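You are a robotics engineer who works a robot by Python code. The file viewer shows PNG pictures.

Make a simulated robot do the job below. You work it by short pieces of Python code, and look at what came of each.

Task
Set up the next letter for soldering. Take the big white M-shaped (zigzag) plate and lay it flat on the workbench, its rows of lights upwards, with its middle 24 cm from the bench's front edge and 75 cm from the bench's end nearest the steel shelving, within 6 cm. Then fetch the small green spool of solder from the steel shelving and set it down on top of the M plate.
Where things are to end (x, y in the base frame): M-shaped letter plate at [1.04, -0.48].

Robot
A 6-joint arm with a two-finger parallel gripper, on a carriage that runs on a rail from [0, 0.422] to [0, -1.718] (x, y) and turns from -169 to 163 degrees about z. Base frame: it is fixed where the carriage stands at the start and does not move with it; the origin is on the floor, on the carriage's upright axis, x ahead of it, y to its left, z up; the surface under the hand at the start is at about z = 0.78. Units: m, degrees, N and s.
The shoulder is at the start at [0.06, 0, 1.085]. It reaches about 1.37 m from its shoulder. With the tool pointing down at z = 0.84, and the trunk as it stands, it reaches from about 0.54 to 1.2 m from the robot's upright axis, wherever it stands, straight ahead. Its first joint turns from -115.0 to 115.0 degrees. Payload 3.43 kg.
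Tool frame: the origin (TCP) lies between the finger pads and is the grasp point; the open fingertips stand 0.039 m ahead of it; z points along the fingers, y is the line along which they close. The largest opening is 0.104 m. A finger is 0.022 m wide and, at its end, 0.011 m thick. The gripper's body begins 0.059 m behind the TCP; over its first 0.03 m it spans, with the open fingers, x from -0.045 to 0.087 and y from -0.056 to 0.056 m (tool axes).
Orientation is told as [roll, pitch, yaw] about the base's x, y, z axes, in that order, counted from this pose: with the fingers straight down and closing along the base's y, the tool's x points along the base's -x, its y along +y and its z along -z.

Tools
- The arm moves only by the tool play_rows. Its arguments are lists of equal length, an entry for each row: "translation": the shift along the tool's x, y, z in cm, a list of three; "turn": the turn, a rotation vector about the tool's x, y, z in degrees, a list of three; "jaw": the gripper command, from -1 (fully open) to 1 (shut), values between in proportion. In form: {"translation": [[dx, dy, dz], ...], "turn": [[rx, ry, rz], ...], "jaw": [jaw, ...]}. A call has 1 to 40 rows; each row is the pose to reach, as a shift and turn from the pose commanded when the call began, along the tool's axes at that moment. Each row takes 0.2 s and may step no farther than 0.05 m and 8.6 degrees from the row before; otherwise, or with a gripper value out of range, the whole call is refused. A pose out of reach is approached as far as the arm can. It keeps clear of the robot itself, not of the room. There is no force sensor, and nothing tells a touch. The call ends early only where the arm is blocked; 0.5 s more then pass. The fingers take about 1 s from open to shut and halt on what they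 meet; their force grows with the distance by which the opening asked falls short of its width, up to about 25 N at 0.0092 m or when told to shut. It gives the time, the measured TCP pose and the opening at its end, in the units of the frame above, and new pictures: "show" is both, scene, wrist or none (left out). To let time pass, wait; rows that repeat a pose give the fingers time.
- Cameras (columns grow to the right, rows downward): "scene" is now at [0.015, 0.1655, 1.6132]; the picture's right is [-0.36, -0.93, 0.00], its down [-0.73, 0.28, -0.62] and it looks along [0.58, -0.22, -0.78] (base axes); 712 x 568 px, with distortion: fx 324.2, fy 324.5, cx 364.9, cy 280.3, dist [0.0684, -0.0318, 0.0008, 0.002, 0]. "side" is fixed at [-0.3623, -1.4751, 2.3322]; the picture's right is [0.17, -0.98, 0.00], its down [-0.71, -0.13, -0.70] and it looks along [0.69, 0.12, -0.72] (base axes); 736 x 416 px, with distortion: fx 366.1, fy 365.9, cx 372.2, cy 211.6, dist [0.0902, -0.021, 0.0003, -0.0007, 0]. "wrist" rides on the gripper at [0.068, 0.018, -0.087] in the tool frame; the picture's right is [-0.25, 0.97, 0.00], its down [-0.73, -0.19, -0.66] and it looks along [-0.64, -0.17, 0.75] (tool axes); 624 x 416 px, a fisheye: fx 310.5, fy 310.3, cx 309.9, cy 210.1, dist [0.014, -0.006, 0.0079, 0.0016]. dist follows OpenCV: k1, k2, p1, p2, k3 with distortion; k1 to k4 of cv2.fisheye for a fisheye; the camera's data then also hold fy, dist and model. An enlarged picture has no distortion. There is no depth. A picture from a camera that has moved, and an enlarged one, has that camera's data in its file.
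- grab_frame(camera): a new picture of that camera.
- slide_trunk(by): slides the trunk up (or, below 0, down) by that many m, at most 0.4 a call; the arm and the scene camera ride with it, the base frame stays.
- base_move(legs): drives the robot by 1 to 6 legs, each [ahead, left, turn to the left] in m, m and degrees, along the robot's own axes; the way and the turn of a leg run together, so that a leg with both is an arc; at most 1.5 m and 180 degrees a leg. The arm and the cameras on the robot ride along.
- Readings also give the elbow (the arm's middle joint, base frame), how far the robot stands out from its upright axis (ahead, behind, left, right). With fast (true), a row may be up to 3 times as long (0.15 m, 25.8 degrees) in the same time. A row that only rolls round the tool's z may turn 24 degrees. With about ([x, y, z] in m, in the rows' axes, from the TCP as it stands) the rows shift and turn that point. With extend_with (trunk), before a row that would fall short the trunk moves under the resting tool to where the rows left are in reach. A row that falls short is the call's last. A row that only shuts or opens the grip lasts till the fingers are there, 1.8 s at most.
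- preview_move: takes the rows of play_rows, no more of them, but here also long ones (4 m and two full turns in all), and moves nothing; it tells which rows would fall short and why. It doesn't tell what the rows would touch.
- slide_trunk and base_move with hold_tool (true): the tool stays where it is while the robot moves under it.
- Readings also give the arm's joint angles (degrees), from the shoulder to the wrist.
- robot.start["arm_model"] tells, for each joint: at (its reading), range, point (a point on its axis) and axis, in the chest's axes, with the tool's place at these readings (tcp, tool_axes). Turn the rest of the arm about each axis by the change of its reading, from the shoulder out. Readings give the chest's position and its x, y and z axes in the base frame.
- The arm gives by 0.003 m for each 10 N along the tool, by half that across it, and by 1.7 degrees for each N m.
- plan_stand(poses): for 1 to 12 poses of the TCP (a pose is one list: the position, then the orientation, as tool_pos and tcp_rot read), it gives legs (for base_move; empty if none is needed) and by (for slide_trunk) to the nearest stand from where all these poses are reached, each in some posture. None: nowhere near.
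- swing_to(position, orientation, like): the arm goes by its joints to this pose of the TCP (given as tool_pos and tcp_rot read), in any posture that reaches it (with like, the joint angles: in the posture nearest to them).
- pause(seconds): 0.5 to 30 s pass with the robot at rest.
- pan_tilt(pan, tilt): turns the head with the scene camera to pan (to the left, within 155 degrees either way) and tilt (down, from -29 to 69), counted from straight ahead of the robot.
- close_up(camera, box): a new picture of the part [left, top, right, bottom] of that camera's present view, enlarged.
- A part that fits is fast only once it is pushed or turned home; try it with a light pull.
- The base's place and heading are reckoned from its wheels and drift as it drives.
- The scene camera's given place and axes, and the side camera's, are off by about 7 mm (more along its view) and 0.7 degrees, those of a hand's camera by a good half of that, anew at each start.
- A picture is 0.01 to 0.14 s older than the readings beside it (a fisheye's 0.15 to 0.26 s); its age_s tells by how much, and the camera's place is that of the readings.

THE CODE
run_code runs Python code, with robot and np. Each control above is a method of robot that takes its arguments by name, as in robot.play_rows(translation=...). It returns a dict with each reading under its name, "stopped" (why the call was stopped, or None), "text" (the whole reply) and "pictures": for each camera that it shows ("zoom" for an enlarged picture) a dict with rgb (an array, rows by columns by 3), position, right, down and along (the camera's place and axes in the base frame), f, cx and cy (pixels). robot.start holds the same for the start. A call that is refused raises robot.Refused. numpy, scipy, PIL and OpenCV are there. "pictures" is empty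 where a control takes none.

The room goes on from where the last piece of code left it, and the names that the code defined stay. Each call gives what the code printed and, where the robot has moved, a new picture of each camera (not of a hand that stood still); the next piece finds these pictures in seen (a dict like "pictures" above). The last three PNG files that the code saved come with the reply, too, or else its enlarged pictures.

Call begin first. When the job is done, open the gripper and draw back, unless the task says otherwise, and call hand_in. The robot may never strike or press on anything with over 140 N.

Request:
begin()

```text
The code runs in /workdir/runs/start0.
clock: 0.0
tool_pos: [0.818, -0.0471, 1.012]
tcp_rot: [0.0, 0.0, 0.0]
opening: 0.104
joint angles: [3.6, 39.3, 0.0, 108.1, 0.0, 32.6, -3.6]
elbow: [0.5338, -0.0297, 1.5891]
trunk travel left (down, up): [-0.7, 0.29]
robot x, y, heading: [0.0008, -0.0013, 0.1]
stands out: [0.88, 0.247, 0.652, 1.948]
chest position: [-0.0005, -0.0005, 1.0856]
chest axes: [[1.0, 0.0, 0.0], [0.0, 1.0, 0.0], [0.0, 0.0, 1.0]]
head pan, tilt: [-21.2, 51.6]
at 0 s; pictures: scene, wrist, side
```

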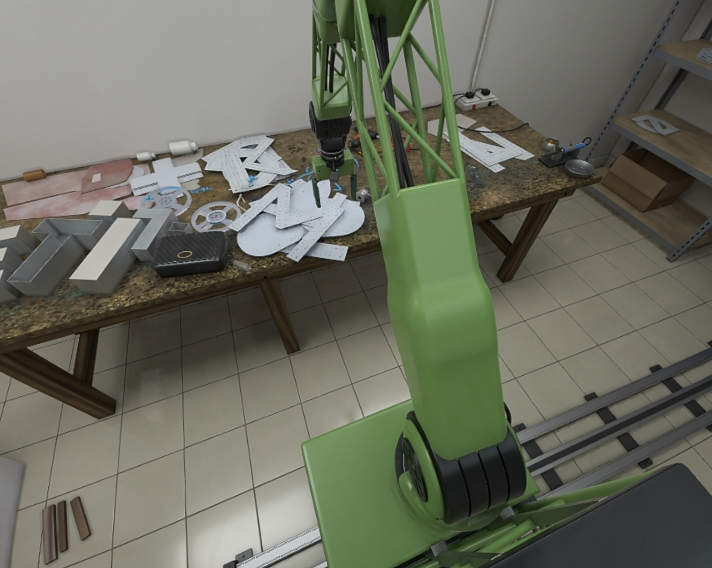

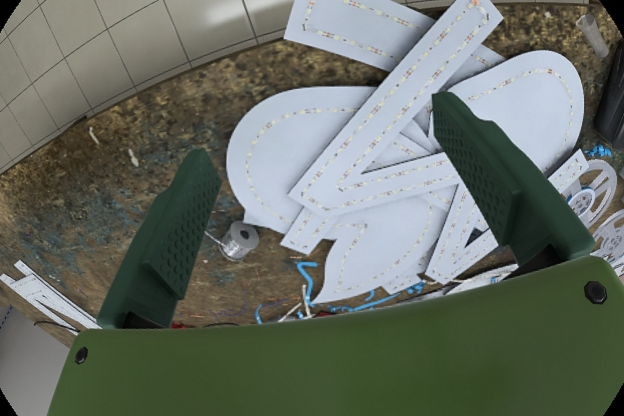

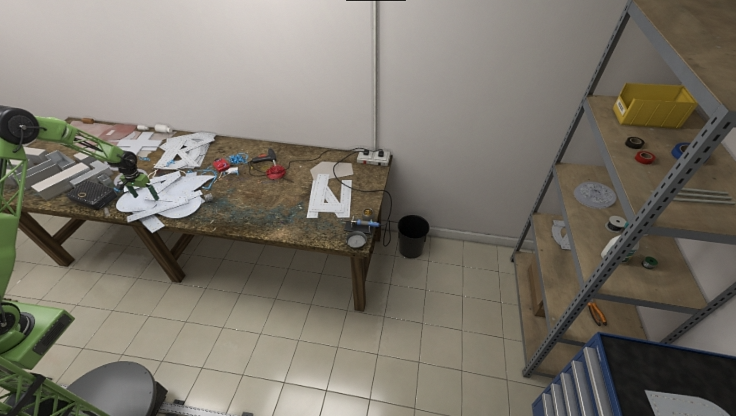

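```python
print(robot.start.keys())
print(robot.start['arm_model'])
for k,v in robot.start['pictures'].items():
    print(k,{a:b for a,b in v.items() if a!='rgb'})
from PIL import Image
def sv(r,name,key='zoom'):
    Image.fromarray(r['pictures'][key]['rgb']).save(name)
r=robot.close_up(camera='side',box=[100,120,260,240]); sv(r,'a.png')
r=robot.close_up(camera='side',box=[270,130,430,260]); sv(r,'b.png')
r=robot.close_up(camera='side',box=[540,160,700,300]); sv(r,'c.png')
print(r['text'])
```

```text
dict_keys(['stopped', 'text', 'clock', 'tool_pos', 'tcp_rot', 'opening', 'joint angles', 'elbow', 'trunk travel left (down, up)', 'robot x, y, heading', 'stands out', 'chest position', 'chest axes', 'head pan, tilt', 'pictures', 'arm_model'])
{'at': [3.6, 39.3, 0.0, 108.14, 0.0, 32.56, -3.61], 'range': [[-112.0, 112.0], [-18.0, 155.0], [0.0, 0.0], [2.0, 147.0], [-164.0, 164.0], [-115.0, 115.0], [-172.0, 172.0]], 'point': [[0.06, 0.0, -0.1], [0.06, 0.0, 0.0], [0.1908, -0.0082, 0.1602], [0.532, -0.0297, 0.5046], [0.6501, -0.0372, 0.4055], [0.8181, -0.0477, 0.1418], [0.8181, -0.0477, 0.0718]], 'axis': [[0.0, 0.0, -1.0], [0.0629, 0.998, 0.0], [0.0, 0.0, 0.0], [0.0629, 0.998, 0.0], [0.5371, -0.0338, -0.8428], [0.0629, 0.998, 0.0], [0.0, 0.0, -1.0]], 'slides': [False, False, False, False, False, False, False], 'tcp': [0.8181, -0.0477, -0.0726], 'tool_axes': [[-1.0, -0.0001, 0.0], [-0.0001, 1.0, 0.0], [0.0, 0.0, -1.0]]}
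scene {'position': array([0.015 , 0.1655, 1.6132]), 'right': array([-0.3622, -0.9321,  0.    ]), 'down': array([-0.731 ,  0.284 , -0.6205]), 'along': array([ 0.5784, -0.2247, -0.7842]), 'f': 324.2, 'cx': 364.9, 'cy': 280.3, 'fy': 324.5, 'dist': array([ 0.0684, -0.0318,  0.0008,  0.002 ,  0.    ]), 'model': 'radial', 'age_s': 0.12}
wrist {'position': array([ 0.7509, -0.0301,  1.1   ]), 'right': array([ 2.529e-01,  9.675e-01, -7.000e-04]), 'down': array([ 0.7292, -0.1902,  0.6572]), 'along': array([ 0.6357, -0.1668, -0.7536]), 'f': 310.5, 'cx': 309.9, 'cy': 210.1, 'fy': 310.3, 'dist': array([ 0.014 , -0.006 ,  0.0079,  0.0016]), 'model': 'fisheye', 'age_s': 0.239}
side {'position': array([-0.3623, -1.4751,  2.3322]), 'right': array([ 0.1744, -0.9847,  0.    ]), 'down': array([-0.7073, -0.1253, -0.6957]), 'along': array([ 0.6851,  0.1214, -0.7183]), 'f': 366.1, 'cx': 372.2, 'cy': 211.6, 'fy': 365.9, 'dist': array([ 0.0902, -0.021 ,  0.0003, -0.0007,  0.    ]), 'model': 'radial', 'age_s': 0.111}
3.03 times; it has an f, cx and cy of its own
at 0 s; pictures: a.png, b.png, c.png
```

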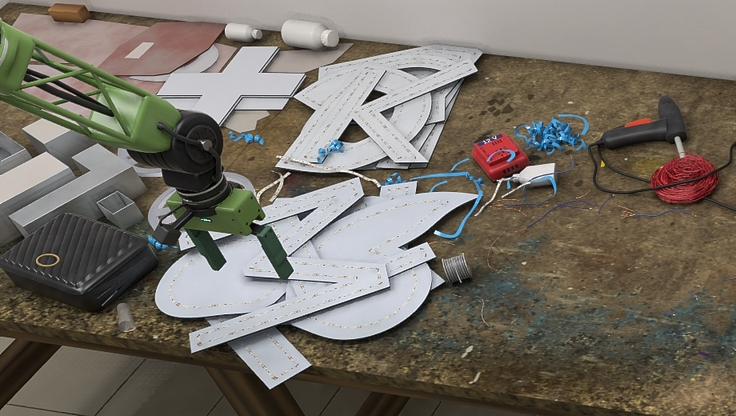

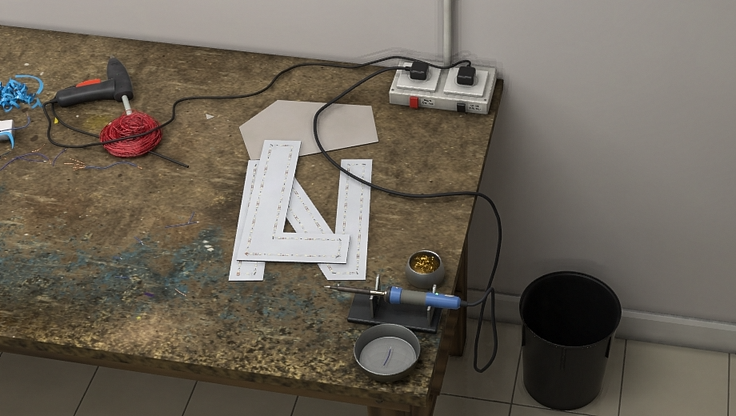

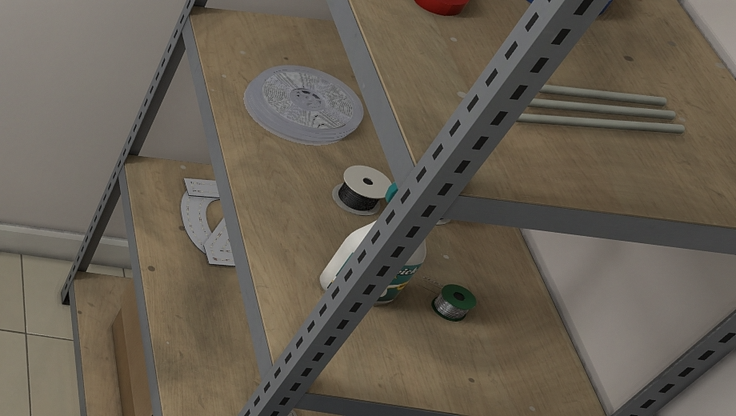

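```python
import cv2
from scipy.spatial.transform import Rotation as Rot
def ray(p,u,v):
    fx=p['f'];fy=p.get('fy',fx)
    K=np.array([[fx,0,p['cx']],[0,fy,p['cy']],[0,0,1.]])
    pt=np.array([[[u,v]]],float)
    m=p.get('model')
    if m=='fisheye':
        xd=(u-p['cx'])/fx; yd=(v-p['cy'])/fy
        td=np.hypot(xd,yd); k=p['dist']; th=td
        for i in range(20):
            th=th-(th*(1+k[0]*th**2+k[1]*th**4+k[2]*th**6+k[3]*th**8)-td)/(1+3*k[0]*th**2+5*k[1]*th**4+7*k[2]*th**6+9*k[3]*th**8)
        s=np.sin(th)/max(td,1e-9)
        d=p['right']*xd*s+p['down']*yd*s+p['along']*np.cos(th)
    else:
        if m=='radial':
            x,y=cv2.undistortPointsIter(pt,K,np.array(p['dist'],float),None,None,(3,50,1e-9))[0,0]
        else:
            x=(u-p['cx'])/fx;y=(v-p['cy'])/fy
        d=p['right']*x+p['down']*y+p['along']
    return np.array(p['position']),d/np.linalg.norm(d)
def onz(p,u,v,z):
    o,d=ray(p,u,v); return o+d*(z-o[2])/d[2]
def proj(p,P):
    q=np.array(P)-p['position']; x,y,z=q@p['right'],q@p['down'],q@p['along']
    fx=p['f'];fy=p.get('fy',fx);m=p.get('model')
    if m=='fisheye':
        r=np.hypot(x,y);th=np.arctan2(r,z);k=p['dist'];td=th*(1+k[0]*th**2+k[1]*th**4+k[2]*th**6+k[3]*th**8)
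        return np.array([p['cx']+fx*td*x/r,p['cy']+fy*td*y/r])
    x/=z;y/=z
    if m=='radial':
        k1,k2,p1,p2,k3=p['dist'];r2=x*x+y*y;g=1+k1*r2+k2*r2**2+k3*r2**3
        x,y=x*g+2*p1*x*y+p2*(r2+2*x*x),y*g+p1*(r2+2*y*y)+2*p2*x*y
    return np.array([p['cx']+fx*x,p['cy']+fy*y])
def tri(*obs):
    A=np.zeros((3,3));b=np.zeros(3);rs=[]
    for p,u,v in obs:
        o,d=ray(p,u,v);M=np.eye(3)-np.outer(d,d);A+=M;b+=M@o;rs.append((o,M))
    X=np.linalg.solve(A,b)
    return X.round(4),[round(float(np.linalg.norm(M@(X-o))),4) for o,M in rs]
def zoom(cam,box,name):
    r=robot.close_up(camera=cam,box=box); p=r['pictures']['zoom']; Image.fromarray(p['rgb']).save(name); return p
np.set_printoptions(precision=4,suppress=True)
z1=zoom('scene',[215,160,385,290],'a.png')
z2=zoom('side',[110,160,220,240],'b.png')
z3=zoom('wrist',[220,0,600,310],'c.png')
print({a:b for a,b in z1.items() if a!='rgb'},z1['rgb'].shape)
```

```text
{'position': array([0.015 , 0.1655, 1.6132]), 'right': array([-0.3622, -0.9321,  0.    ]), 'down': array([-0.731 ,  0.284 , -0.6205]), 'along': array([ 0.5784, -0.2247, -0.7842]), 'f': 1369.8, 'cx': 627.0, 'cy': 516.7, 'age_s': 0.12} (571, 712, 3)
at 0 s; pictures: a.png, b.png, c.png
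```

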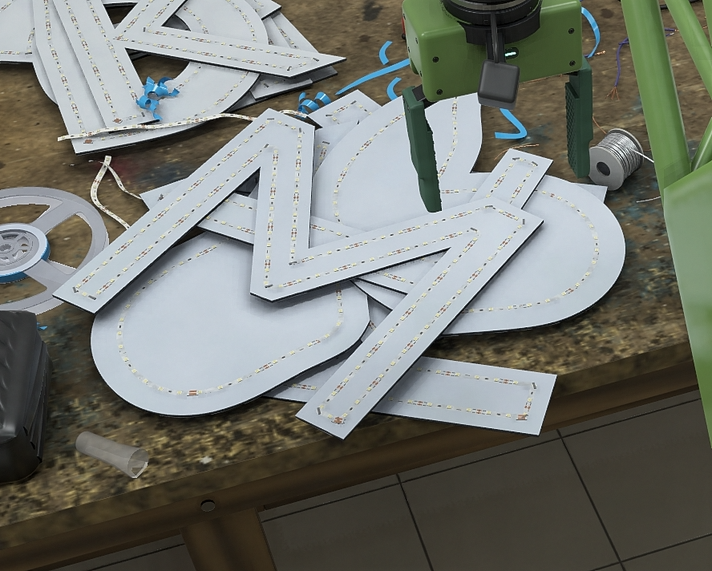

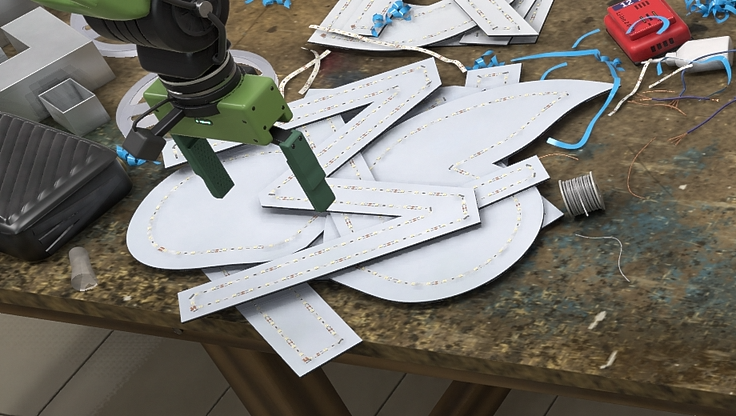

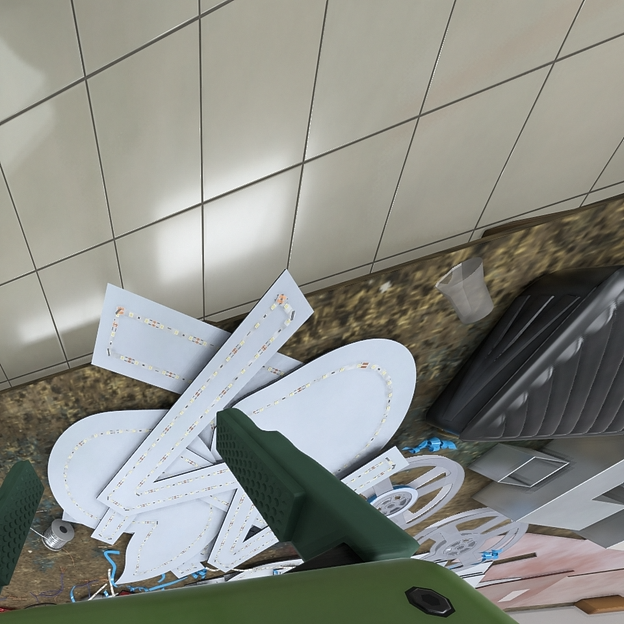

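```python
print('H',tri((z1,342,439),(z2,182,322),(z3,287,268)))
print('G',tri((z1,297,416),(z2,178,293),(z3,314,311)))
print('I',tri((z1,544,222),(z2,480,222),(z3,97,498)))
print('J',tri((z1,493,195),(z2,474,188)))
print('L',tri((z1,315,127),(z2,441,84)))
print('M',tri((z1,270,108),(z2,433,58)))
print('E',tri((z1,272,302),(z2,262,205)))
print('B',tri((z1,88,313),(z2,165,168),(z3,397,447)))
print('under1',tri((z1,539,435),(z2,300,377),(z3,108,283)))
print('under2',tri((z1,557,375),(z2,362,341),(z3,91,364)))
for n,(u,v) in dict(A=(53,294),B=(88,313),C=(259,170),D=(250,293),E=(272,302),F=(444,252),G=(297,416),H=(342,439),I=(544,222),J=(493,195),K=(309,248),L=(315,127),M=(270,108)).items():
    print(n,onz(z1,u,v,0.81))
S=robot.start['pictures']['side']
for uv in [(369,256),(391,153),(200,234),(100,218)]: print(onz(S,*uv,0.78))
```

```text
H (array([0.7794, 0.1124, 0.794 ]), [0.0034, 0.02, 0.0179])
G (array([0.8168, 0.1416, 0.7954]), [0.0038, 0.0198, 0.0183])
I (array([ 0.9984, -0.128 ,  0.7722]), [0.0045, 0.0073, 0.0056])
J (array([ 1.0486, -0.0966,  0.7782]), [0.004, 0.004])
L (array([1.2131, 0.0379, 0.7791]), [0.0033, 0.0033])
M (array([1.2572, 0.0734, 0.7805]), [0.0022, 0.0022])
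E (array([0.982 , 0.1324, 0.7749]), [0.0045, 0.0045])
B (array([0.9979, 0.2834, 0.7971]), [0.0028, 0.021, 0.0205])
under1 (array([ 0.7473, -0.0412,  0.7673]), [0.0015, 0.0165, 0.0153])
under2 (array([ 0.8102, -0.0785,  0.7622]), [0.0003, 0.0134, 0.0132])
A [1.013  0.3062 0.81  ]
B [0.978  0.2814 0.81  ]
C [1.1173 0.1064 0.81  ]
D [0.953  0.1484 0.81  ]
E [0.935  0.1332 0.81  ]
F [ 0.9436 -0.022   0.81  ]
G [0.7973 0.1426 0.81  ]
H [0.7605 0.1152 0.81  ]
I [ 0.9502 -0.1176  0.81  ]
J [ 1.0032 -0.0864  0.81  ]
K [0.9921 0.0879 0.81  ]
L [1.1634 0.0423 0.81  ]
M [1.2095 0.0763 0.81  ]
[ 0.794  -1.2531  0.78  ]
[ 1.701  -1.2426  0.78  ]
[ 0.7859 -0.3148  0.78  ]
[0.805  0.2729 0.78  ]
at 0 s; pictures: none, as the robot has not moved
```

```python
R0=np.diag([-1.,1,-1])
def Rof(rpy): return Rot.from_euler('xyz',rpy,degrees=True).as_matrix()@R0
def rpyof(R): return Rot.from_matrix(R@R0.T).as_euler('xyz',degrees=True)
st={'r':robot.start,'jaw':-1}
def cur(): 
    r=st['r']; return np.array(r['tool_pos'],float),Rof(r['tcp_rot'])
def rep(r):
    st['r']=r
    print('t',r['clock'],'pos',r['tool_pos'],'rot',r['tcp_rot'],'open',r['opening'],'q',r['joint angles'],'stopped',r['stopped'])
def mkrows(wps,step=0.03,astep=6,jaw=None,hold=0):
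    p0,Ra=cur(); pp,Rp=p0,Ra; T=[];U=[];J=[]
    j=st['jaw'] if jaw is None else jaw
    for p,R in wps:
        p=np.array(p,float)
        if R is None: R=Rp
        elif np.ndim(R)==1: R=Rof(R)
        rv=Rot.from_matrix(Rp.T@R).as_rotvec()
        n=max(1,int(np.ceil(max(np.linalg.norm(p-pp)/step,np.degrees(np.linalg.norm(rv))/astep))))
        for i in range(1,n+1):
            s=i/n; q=pp+(p-pp)*s; Q=Rp@Rot.from_rotvec(rv*s).as_matrix()
            T.append((Ra.T@(q-p0)*100).tolist());U.append(np.degrees(Rot.from_matrix(Ra.T@Q).as_rotvec()).tolist());J.append(j)
        pp,Rp=p,R
    for i in range(hold): T.append(T[-1]);U.append(U[-1]);J.append(j)
    return T,U,J
def go(p,R=None,step=0.03,astep=6,jaw=None,show=None,hold=0,**kw):
    return path([(p,R)],step,astep,jaw,show,hold,**kw)
def path(wps,step=0.03,astep=6,jaw=None,show=None,hold=0,**kw):
    T,U,J=mkrows(wps,step,astep,jaw,hold)
    assert len(T)<=40,len(T)
    if show: kw['show']=show
    r=robot.play_rows(translation=T,turn=U,jaw=J,**kw)
    st['jaw']=J[-1]; rep(r); return r
def prev(wps,step=0.04,astep=8):
    T,U,J=mkrows(wps,step,astep)
    r=robot.preview_move(translation=T,turn=U,jaw=J); print(r['text']); return r
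def grab(cam,name=None):
    p=robot.grab_frame(camera=cam)['pictures'][cam]
    if name: Image.fromarray(p['rgb']).save(name)
    return p
go([0.90,0.10,1.08],[0,20,0])
w1=grab('wrist')
print(w1['position'],w1['along'])
```

```text
t 1.9 pos [0.8995, 0.0995, 1.082] rot [-0.2, 20.0, -0.1] open 0.104 q [-6.3, 46.0, 0.0, 82.1, 2.0, 71.8, 5.3] stopped None
[0.8665 0.1176 1.1871] [ 0.3392 -0.17   -0.9252]
at 2 s; pictures: scene, wrist, side
```

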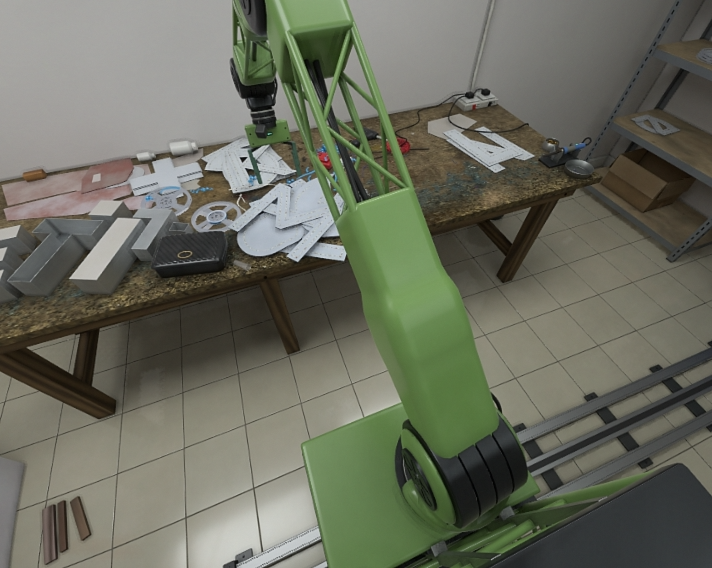

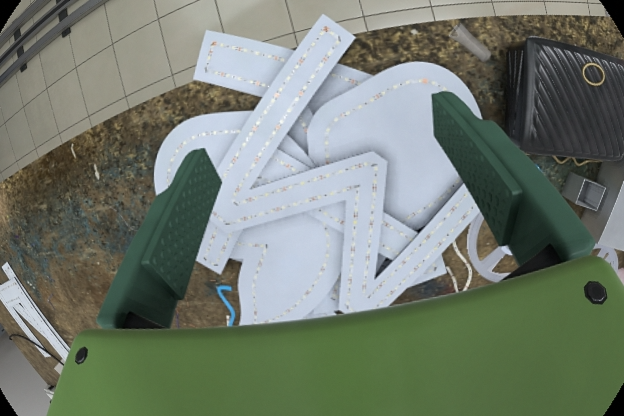

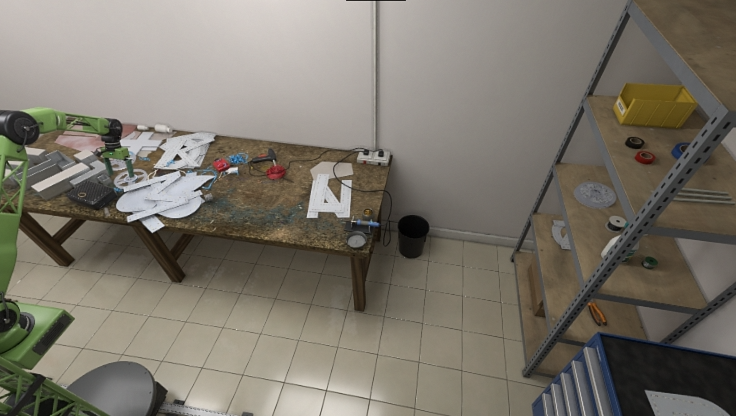

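```python
def snap(name,box=(150,0,500,330)):
    p=zoom('wrist',list(box),name); p['tool']=cur(); return p
go([1.02,0.06,1.05],[0,15,0]); v1=snap('a.png',(130,0,490,330)); f1=grab('wrist')
go([1.0,0.20,1.05],[0,15,0]); v2=snap('b.png',(110,0,470,330)); f2=grab('wrist')
go([1.0,-0.06,1.05],[0,15,0]); v3=snap('c.png',(190,0,550,330)); f3=grab('wrist')
print({a:b for a,b in v1.items() if a!='rgb'},v1['rgb'].shape)
```

```text
t 3.4 pos [1.0202, 0.0599, 1.0473] rot [0.1, 15.4, 0.2] open 0.104 q [-3.4, 55.5, 0.0, 63.7, 1.0, 76.2, 2.9] stopped None
t 4.8 pos [1.0021, 0.2022, 1.0499] rot [-0.2, 15.0, 0.0] open 0.104 q [-11.5, 55.2, 0.0, 63.9, 2.9, 75.5, 10.4] stopped None
t 7.0 pos [1.0003, -0.0632, 1.0489] rot [0.6, 14.7, 0.2] open 0.104 q [3.8, 53.4, 0.0, 68.4, -0.4, 72.9, -3.8] stopped None
{'position': array([0.9782, 0.0783, 1.1497]), 'right': array([ 0.2438,  0.9677, -0.0644]), 'down': array([ 0.8776, -0.1918,  0.4395]), 'along': array([ 0.4129, -0.1637, -0.896 ]), 'f': 395.7, 'cx': 311.6, 'cy': 403.2, 'age_s': 0.238, 'tool': (array([1.0202, 0.0599, 1.0473]), array([[-0.9641, -0.003 , -0.2656],
       [-0.0034,  1.    ,  0.0008],
       [ 0.2656,  0.0017, -0.9641]]))} (624, 624, 3)
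at 7 s; pictures: scene, wrist, side, a.png, b.png, c.png
```

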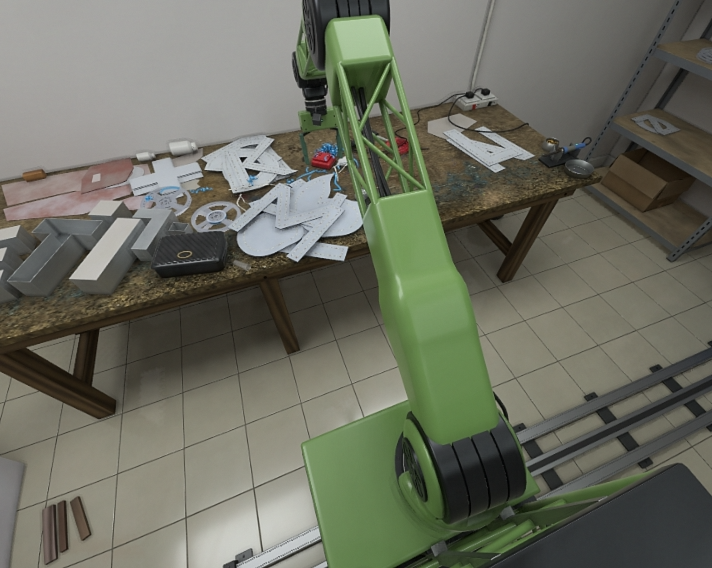

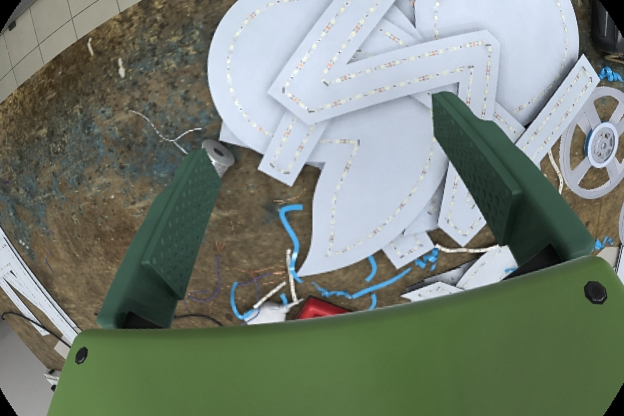

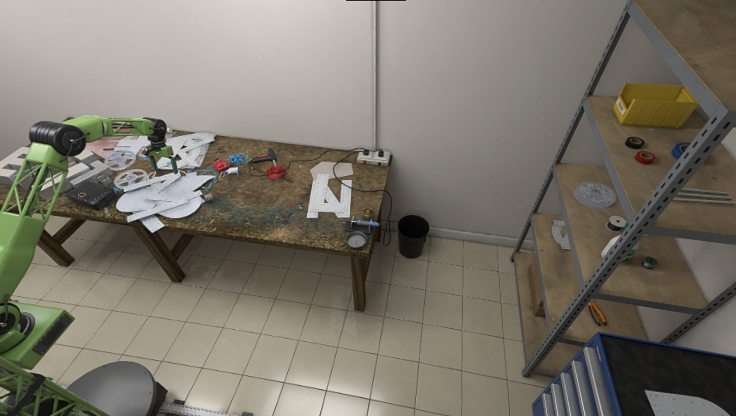

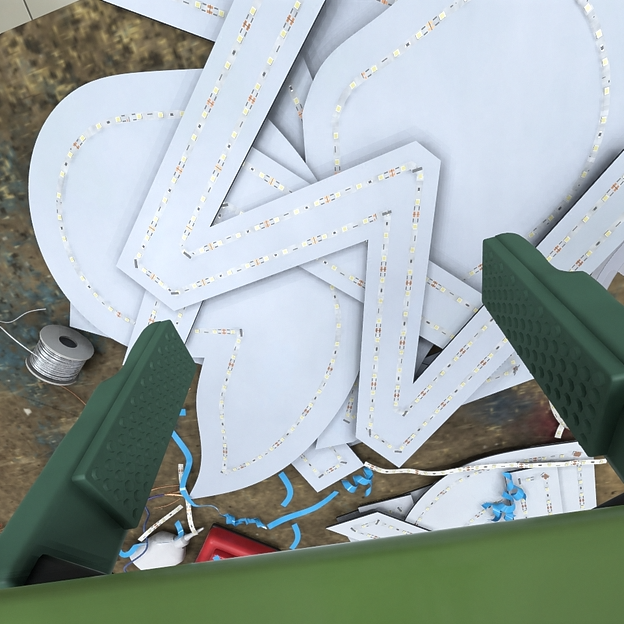

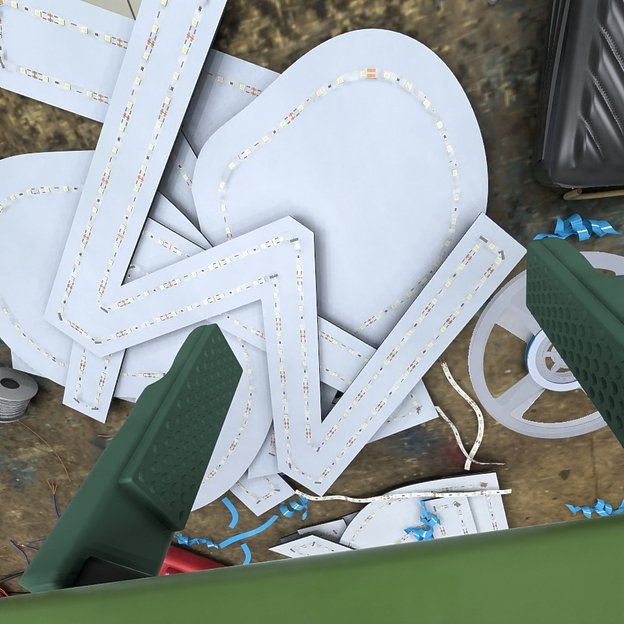

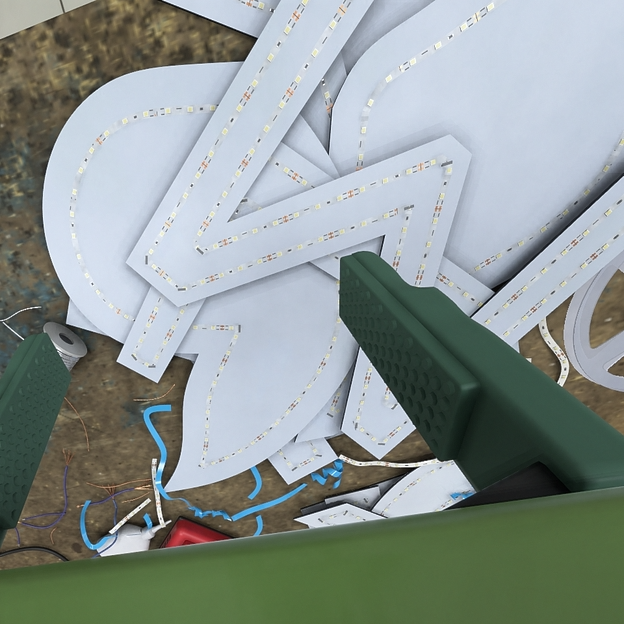

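```python
pts=dict(
I=[(v1,117,265),(v2,44,316),(v3,126,261)],
J=[(v1,174,310),(v2,101,357),(v3,177,307)],
E=[(v1,417,141),(v2,289,215),(v3,448,134)],
D=[(v1,440,160),(v2,314,233),(v3,472,152)],
K=[(v1,367,240),(v2,261,299),(v3,384,235)],
F=[(v1,211,226),(v2,122,285),(v3,228,221)],
L=[(v1,356,436),(v2,278,470),(v3,341,428)],
M=[(v1,398,467),(v2,321,497),(v3,380,460)],
C=[(v1,414,381),(v2,321,423)],
B=[(v2,483,211),(z1,88,313)],
A=[(v2,527,251),(z1,53,294)],
leaf=[(v1,190,498),(v3,163,490)],
strip=[(v2,105,423),(v3,157,383)],
low=[(v1,69,326),(v2,13,368),(v3,66,322)],
)
P={}
for k,o in pts.items():
    P[k],res=tri(*o); print(k,P[k],res)
def match(a,b):
    s=cv2.SIFT_create(contrastThreshold=0.015)
    ga=cv2.cvtColor(a['rgb'],cv2.COLOR_RGB2GRAY);gb=cv2.cvtColor(b['rgb'],cv2.COLOR_RGB2GRAY)
    ka,da=s.detectAndCompute(ga,None);kb,db=s.detectAndCompute(gb,None)
    out=[]
    for m,n in cv2.BFMatcher().knnMatch(da,db,k=2):
        if m.distance<0.75*n.distance:
            ua=ka[m.queryIdx].pt;ub=kb[m.trainIdx].pt
            if np.hypot(ua[0]-ub[0],ua[1]-ub[1])<1: continue
            X,res=tri((a,*ua),(b,*ub))
            if max(res)<0.003: out.append((*X,*ua,max(res)))
    return np.array(out)
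import matplotlib; matplotlib.use('Agg'); import matplotlib.pyplot as plt
mm=np.vstack([match(v1,v2),match(v1,v3)])
mm=mm[(mm[:,2]>0.72)&(mm[:,2]<0.85)]
fig=plt.figure(figsize=(11,10));plt.imshow(v1['rgb'])
for q in mm: plt.text(q[3],q[4],'%d'%round((q[2]-0.7)*1000),color='r',fontsize=7)
plt.tight_layout();plt.savefig('a.png');plt.close()
```

```text
I [ 0.9707 -0.1177  0.7978] [0.0033, 0.0022, 0.0012]
J [ 1.0199 -0.0832  0.7991] [0.0024, 0.0015, 0.001]
E [0.9457 0.1427 0.804 ] [0.0028, 0.0012, 0.0017]
D [0.9622 0.1582 0.806 ] [0.0031, 0.0009, 0.0026]
K [1.003  0.0964 0.8051] [0.0029, 0.0014, 0.0016]
F [ 0.9622 -0.0246  0.8015] [0.003, 0.0014, 0.0017]
L [1.1776 0.0518 0.809 ] [0.0024, 0.0006, 0.0022]
M [1.2219 0.0874 0.8111] [0.0027, 0.0016, 0.0014]
C [1.1342 0.114  0.8055] [0.0007, 0.0007]
B [0.9787 0.2861 0.8107] [0.0047, 0.0047]
A [1.0145 0.3132 0.8115] [0.0073, 0.0073]
leaf [ 1.2264 -0.1526  0.7969] [0.0021, 0.0021]
strip [ 1.0889 -0.1218  0.796 ] [0.0006, 0.0006]
low [ 1.011  -0.1956  0.7875] [0.0033, 0.0016, 0.0017]
Traceback (most recent call last):
  File "code6", line 32, in <module>
    import matplotlib; matplotlib.use('Agg'); import matplotlib.pyplot as plt
    ^^^^^^^^^^^^^^^^^
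ModuleNotFoundError: No module named 'matplotlib'
at 7 s; pictures: none, as the robot has not moved
```

```python
from scipy.optimize import least_squares
from scipy.sparse import lil_matrix
def feats(a):
    s=cv2.SIFT_create(contrastThreshold=0.01)
    g=cv2.cvtColor(a['rgb'],cv2.COLOR_RGB2GRAY)
    hsv=cv2.cvtColor(a['rgb'],cv2.COLOR_RGB2HSV)
    green=((hsv[...,0]>35)&(hsv[...,0]<85)&(hsv[...,1]>70)).astype(np.uint8)
    green=cv2.dilate(cv2.morphologyEx(green,cv2.MORPH_OPEN,np.ones((7,7))),np.ones((13,13)))
    return s.detectAndCompute(g,(1-green)*255)
def tracks(views,tol=0.006,zr=(0.7,0.9)):
    F=[feats(v) for v in views]; par={}
    def fd(x):
        while par.setdefault(x,x)!=x: x=par[x]
        return x
    for i in range(len(views)):
        for j in range(i+1,len(views)):
            for m,n in cv2.BFMatcher().knnMatch(F[i][1],F[j][1],k=2):
                if m.distance<0.75*n.distance:
                    ua=F[i][0][m.queryIdx].pt;ub=F[j][0][m.trainIdx].pt
                    X,res=tri((views[i],*ua),(views[j],*ub))
                    if max(res)<tol and zr[0]<X[2]<zr[1]:
                        par[fd((i,ua))]=fd((j,ub))
    G={}
    for x in list(par): G.setdefault(fd(x),[]).append(x)
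    return [g for g in G.values() if len(set(i for i,_ in g))==len(g)]
def pert(v,x,h):
    Rc=np.array([v['right'],v['down'],v['along']]).T
    R=Rot.from_rotvec(x[:3]).as_matrix()@Rc@Rot.from_rotvec(h[:3]).as_matrix()
    w=dict(v);w['position']=v['position']+x[3:]+Rc@h[3:];w['right'],w['down'],w['along']=R.T
    return w
def BA(views,TR):
    n=len(views)
    X0=np.array([tri(*[(views[i],*u) for i,u in t])[0] for t in TR])
    oi=np.array([i for t in TR for i,u in t]);ok=np.array([k for k,t in enumerate(TR) for _ in t]);ou=np.array([u for t in TR for i,u in t])
    def f(x):
        h=x[:6];c=x[6:6+6*n].reshape(n,6);X=x[6+6*n:].reshape(-1,3)
        res=np.zeros((len(oi),2))
        for i in range(n):
            w=pert(views[i],c[i],h);m=oi==i;q=X[ok[m]]-w['position'];z=q@w['along']
            res[m]=np.c_[w['cx']+w['f']*(q@w['right'])/z,w['cy']+w['f']*(q@w['down'])/z]-ou[m]
        r=res.ravel()/0.4; r=np.sign(r)*np.sqrt(2*np.log1p(r*r/2))
        return np.r_[r,h[:3]/0.007,h[3:]/0.004,(c[:,:3]/0.004).ravel(),(c[:,3:]/0.001).ravel()]
    x0=np.r_[np.zeros(6+6*n),X0.ravel()]
    Sp=lil_matrix((2*len(oi)+6+6*n,len(x0)));Sp[:,:6+6*n]=1
    for j,k in enumerate(ok): Sp[2*j:2*j+2,6+6*n+3*k:9+6*n+3*k]=1
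    s=least_squares(f,x0,jac_sparsity=Sp,x_scale='jac',max_nfev=150)
    h=s.x[:6];c=s.x[6:6+6*n].reshape(n,6)
    print('n',len(TR),'rms',np.sqrt(np.mean(s.fun[:2*len(oi)]**2))*0.4,'h',np.degrees(h[:3]),h[3:]);print(np.degrees(c[:,:3]),c[:,3:])
    return [pert(views[i],c[i],h) for i in range(n)],s.x[6+6*n:].reshape(-1,3)
TR=tracks([v1,v2,v3]);print(len(TR))
(V1,V2,V3),XX=BA([v1,v2,v3],TR)
mp={id(v1):V1,id(v2):V2,id(v3):V3}
for k,o in pts.items():
    P[k],res=tri(*[(mp.get(id(p),p),u,v) for p,u,v in o]); print(k,P[k],res)
im=cv2.resize(V1['rgb'],None,fx=2,fy=2,interpolation=cv2.INTER_CUBIC)
for X in XX:
    u,v=proj(V1,X)*2
    cv2.circle(im,(int(u),int(v)),2,(0,0,255),-1);cv2.putText(im,'%d'%round((X[2]-0.7)*1000),(int(u),int(v)),0,0.4,(255,0,0),1)
Image.fromarray(im).save('a.png')
```

```text
571
n 571 rms 0.1564513132599837 h [-0.0291 -0.1069 -0.0711] [0.0002 0.     0.0001]
[[ 0.054   0.0855 -0.0022]
 [-0.0566 -0.0385  0.0721]
 [-0.0397 -0.0443 -0.0651]] [[-0.0017  0.0013  0.0003]
 [ 0.0009 -0.0005  0.    ]
 [ 0.0008 -0.0008 -0.0004]]
I [ 0.971  -0.1183  0.7988] [0.0005, 0.0005, 0.0001]
J [ 1.0201 -0.0839  0.7996] [0.0004, 0.0002, 0.0002]
E [0.9459 0.1419 0.8041] [0.001, 0.0005, 0.0006]
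D [0.9624 0.1574 0.8059] [0.0004, 0.0011, 0.001]
K [1.0032 0.0957 0.8049] [0.0002, 0.0002, 0.0001]
F [ 0.9624 -0.0253  0.802 ] [0.0002, 0.0002, 0.0004]
L [1.1784 0.0511 0.808 ] [0.0003, 0.0015, 0.0015]
M [1.223  0.0869 0.8098] [0.001, 0.0005, 0.0005]
C [1.1308 0.1147 0.8118] [0.0008, 0.0008]
B [0.9799 0.2856 0.8095] [0.0041, 0.0041]
A [1.0159 0.3128 0.8102] [0.0066, 0.0066]
leaf [ 1.2298 -0.1558  0.7917] [0.0008, 0.0008]
strip [ 1.0903 -0.1235  0.7966] [0.0001, 0.0001]
low [ 1.0112 -0.196   0.7888] [0.0007, 0.0005, 0.0008]
at 7 s; pictures: a.png
```

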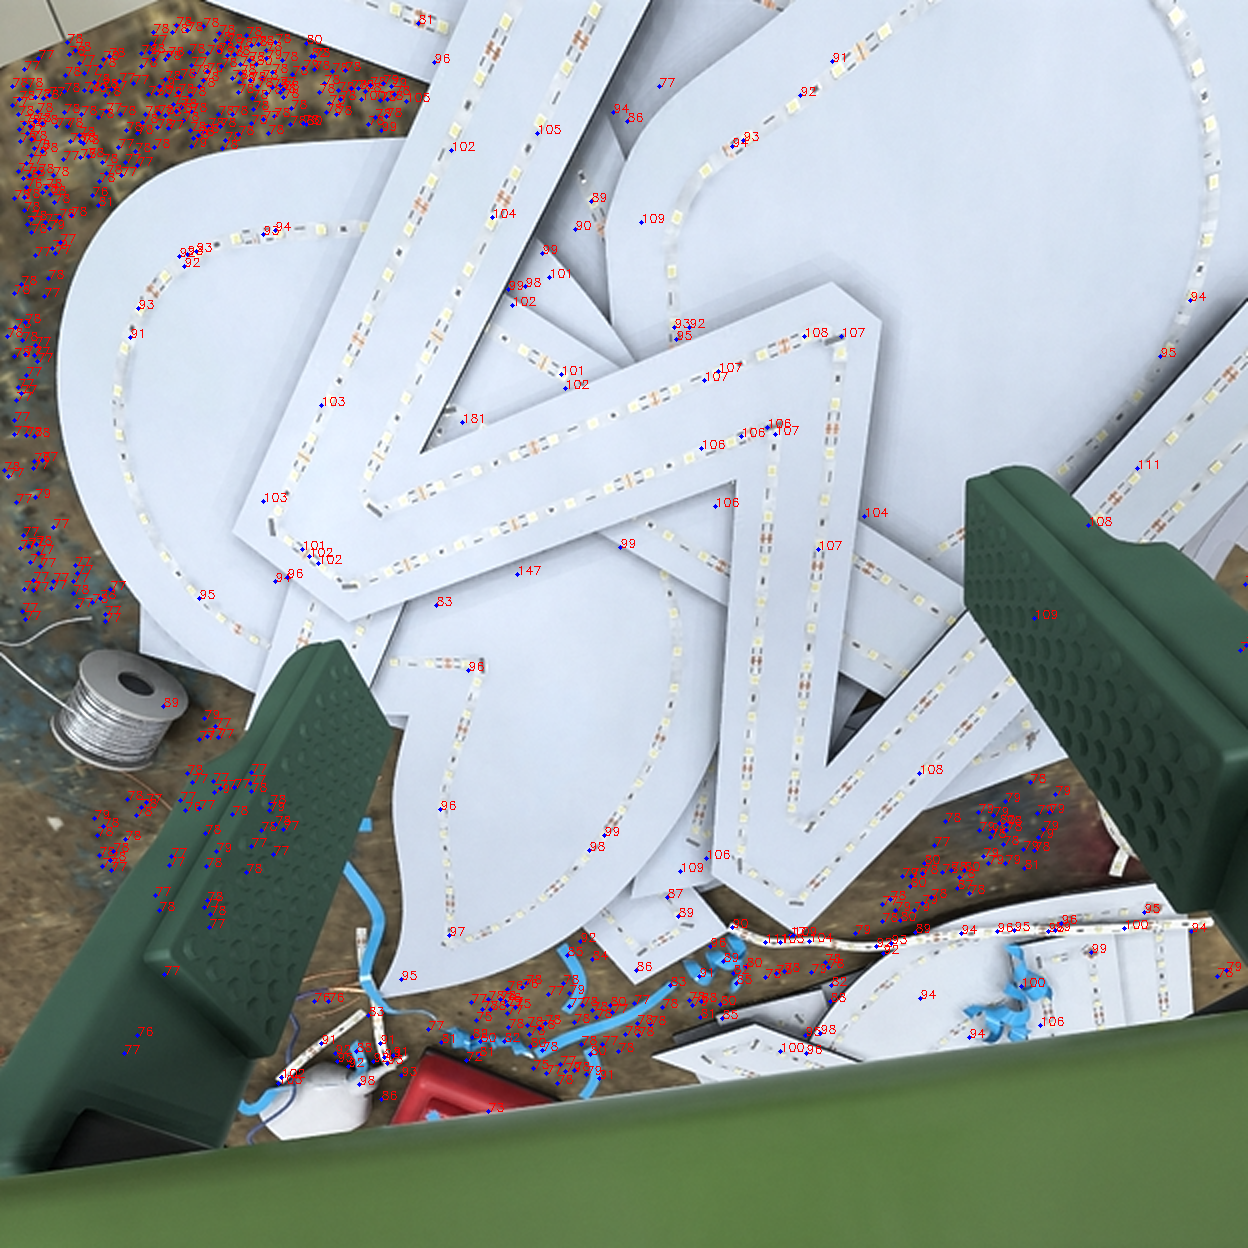

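```python
P['G']=np.array([0.806,0.145,0.805]);P['H']=np.array([0.770,0.117,0.804])
w0=robot.start['pictures']['wrist']
print(tri((w1,323,14),(z1,342,439),(z3,287,268)),tri((w1,355,36),(z1,297,416),(z3,314,311)))
print(onz(w1,323,14,0.804),onz(w1,355,36,0.805))
poly=np.array([P[k][:2] for k in 'ABCDEFGHIJKLM'])
def cen(poly):
    x,y=poly.T;c=x*np.roll(y,-1)-np.roll(x,-1)*y;A=c.sum()/2
    return A,np.array([((x+np.roll(x,-1))*c).sum(),((y+np.roll(y,-1))*c).sum()])/(6*A)
print(cen(poly))
a=zoom('wrist',[400,70,560,230],'a.png')
b=zoom('scene',[290,100,345,170],'b.png')
c=zoom('side',[135,135,190,180],'c.png')
```

```text
(array([0.7665, 0.1192, 0.8055]), [0.0028, 0.0045, 0.0019]) (array([0.8027, 0.1481, 0.8079]), [0.0039, 0.0061, 0.0026])
[0.7667 0.1219 0.804 ] [0.8026 0.1522 0.805 ]
(np.float64(0.04970942500000006), array([1.0062, 0.0841]))
at 7 s; pictures: a.png, b.png, c.png
```

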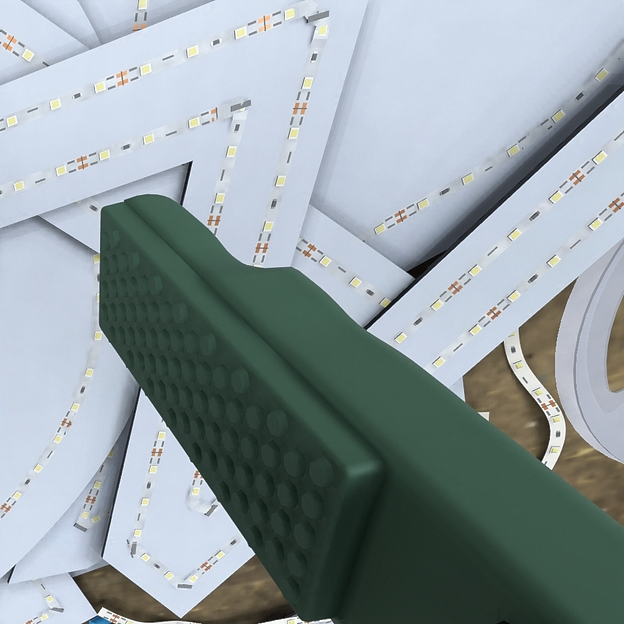

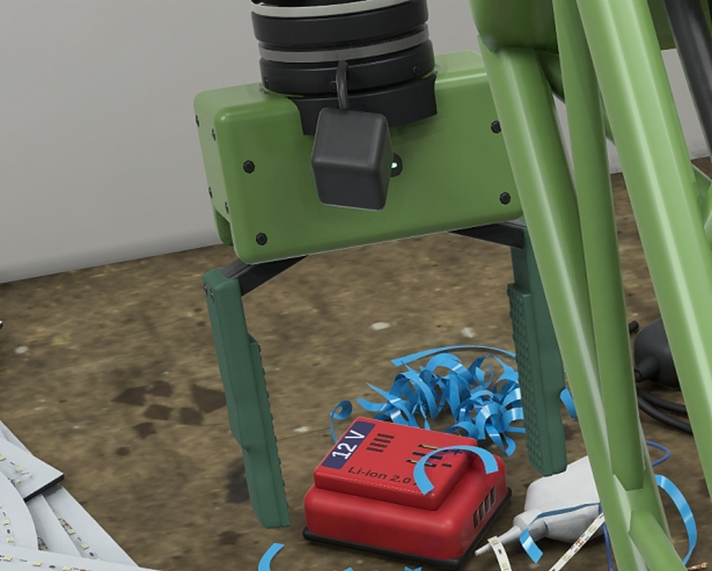

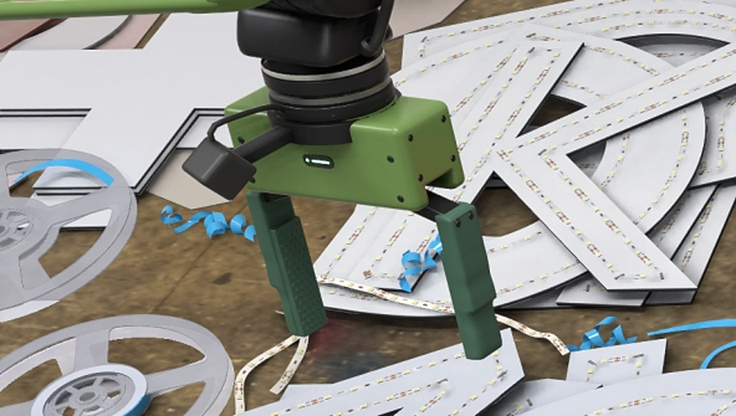

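```python
def grip(j,n=5,show=None):
    kw={'show':show} if show else {}
    r=robot.play_rows(translation=[[0,0,0]]*n,turn=[[0,0,0]]*n,jaw=[j]*n,**kw); st['jaw']=j; rep(r); return r
def jaw_for(w): return 1-2*w/0.104
fz=[]
for w in [0.104,0.07,0.046]:
    r=grip(jaw_for(w))
    p=snap('t.png',(180,40,480,240)); p['open']=r['opening']; fz.append(p)
for p,n in zip(fz,'abc'):
    Image.fromarray(p['rgb']).resize((p['rgb'].shape[1]*2,p['rgb'].shape[0]*2),Image.BICUBIC).save(n+'.png')
print(fz[0]['rgb'].shape)
```

```text
t 8.0 pos [1.0003, -0.0629, 1.049] rot [0.5, 14.7, 0.2] open 0.104 q [3.8, 53.4, 0.0, 68.4, -0.5, 72.9, -3.7] stopped None
t 9.6 pos [1.0003, -0.0629, 1.049] rot [0.5, 14.7, 0.2] open 0.07 q [3.8, 53.4, 0.0, 68.4, -0.5, 72.9, -3.7] stopped None
t 11.2 pos [1.0003, -0.063, 1.049] rot [0.5, 14.7, 0.2] open 0.046 q [3.8, 53.4, 0.0, 68.4, -0.5, 72.9, -3.7] stopped None
(624, 624, 3)
at 11 s; pictures: scene, wrist, side, a.png, b.png, c.png
```

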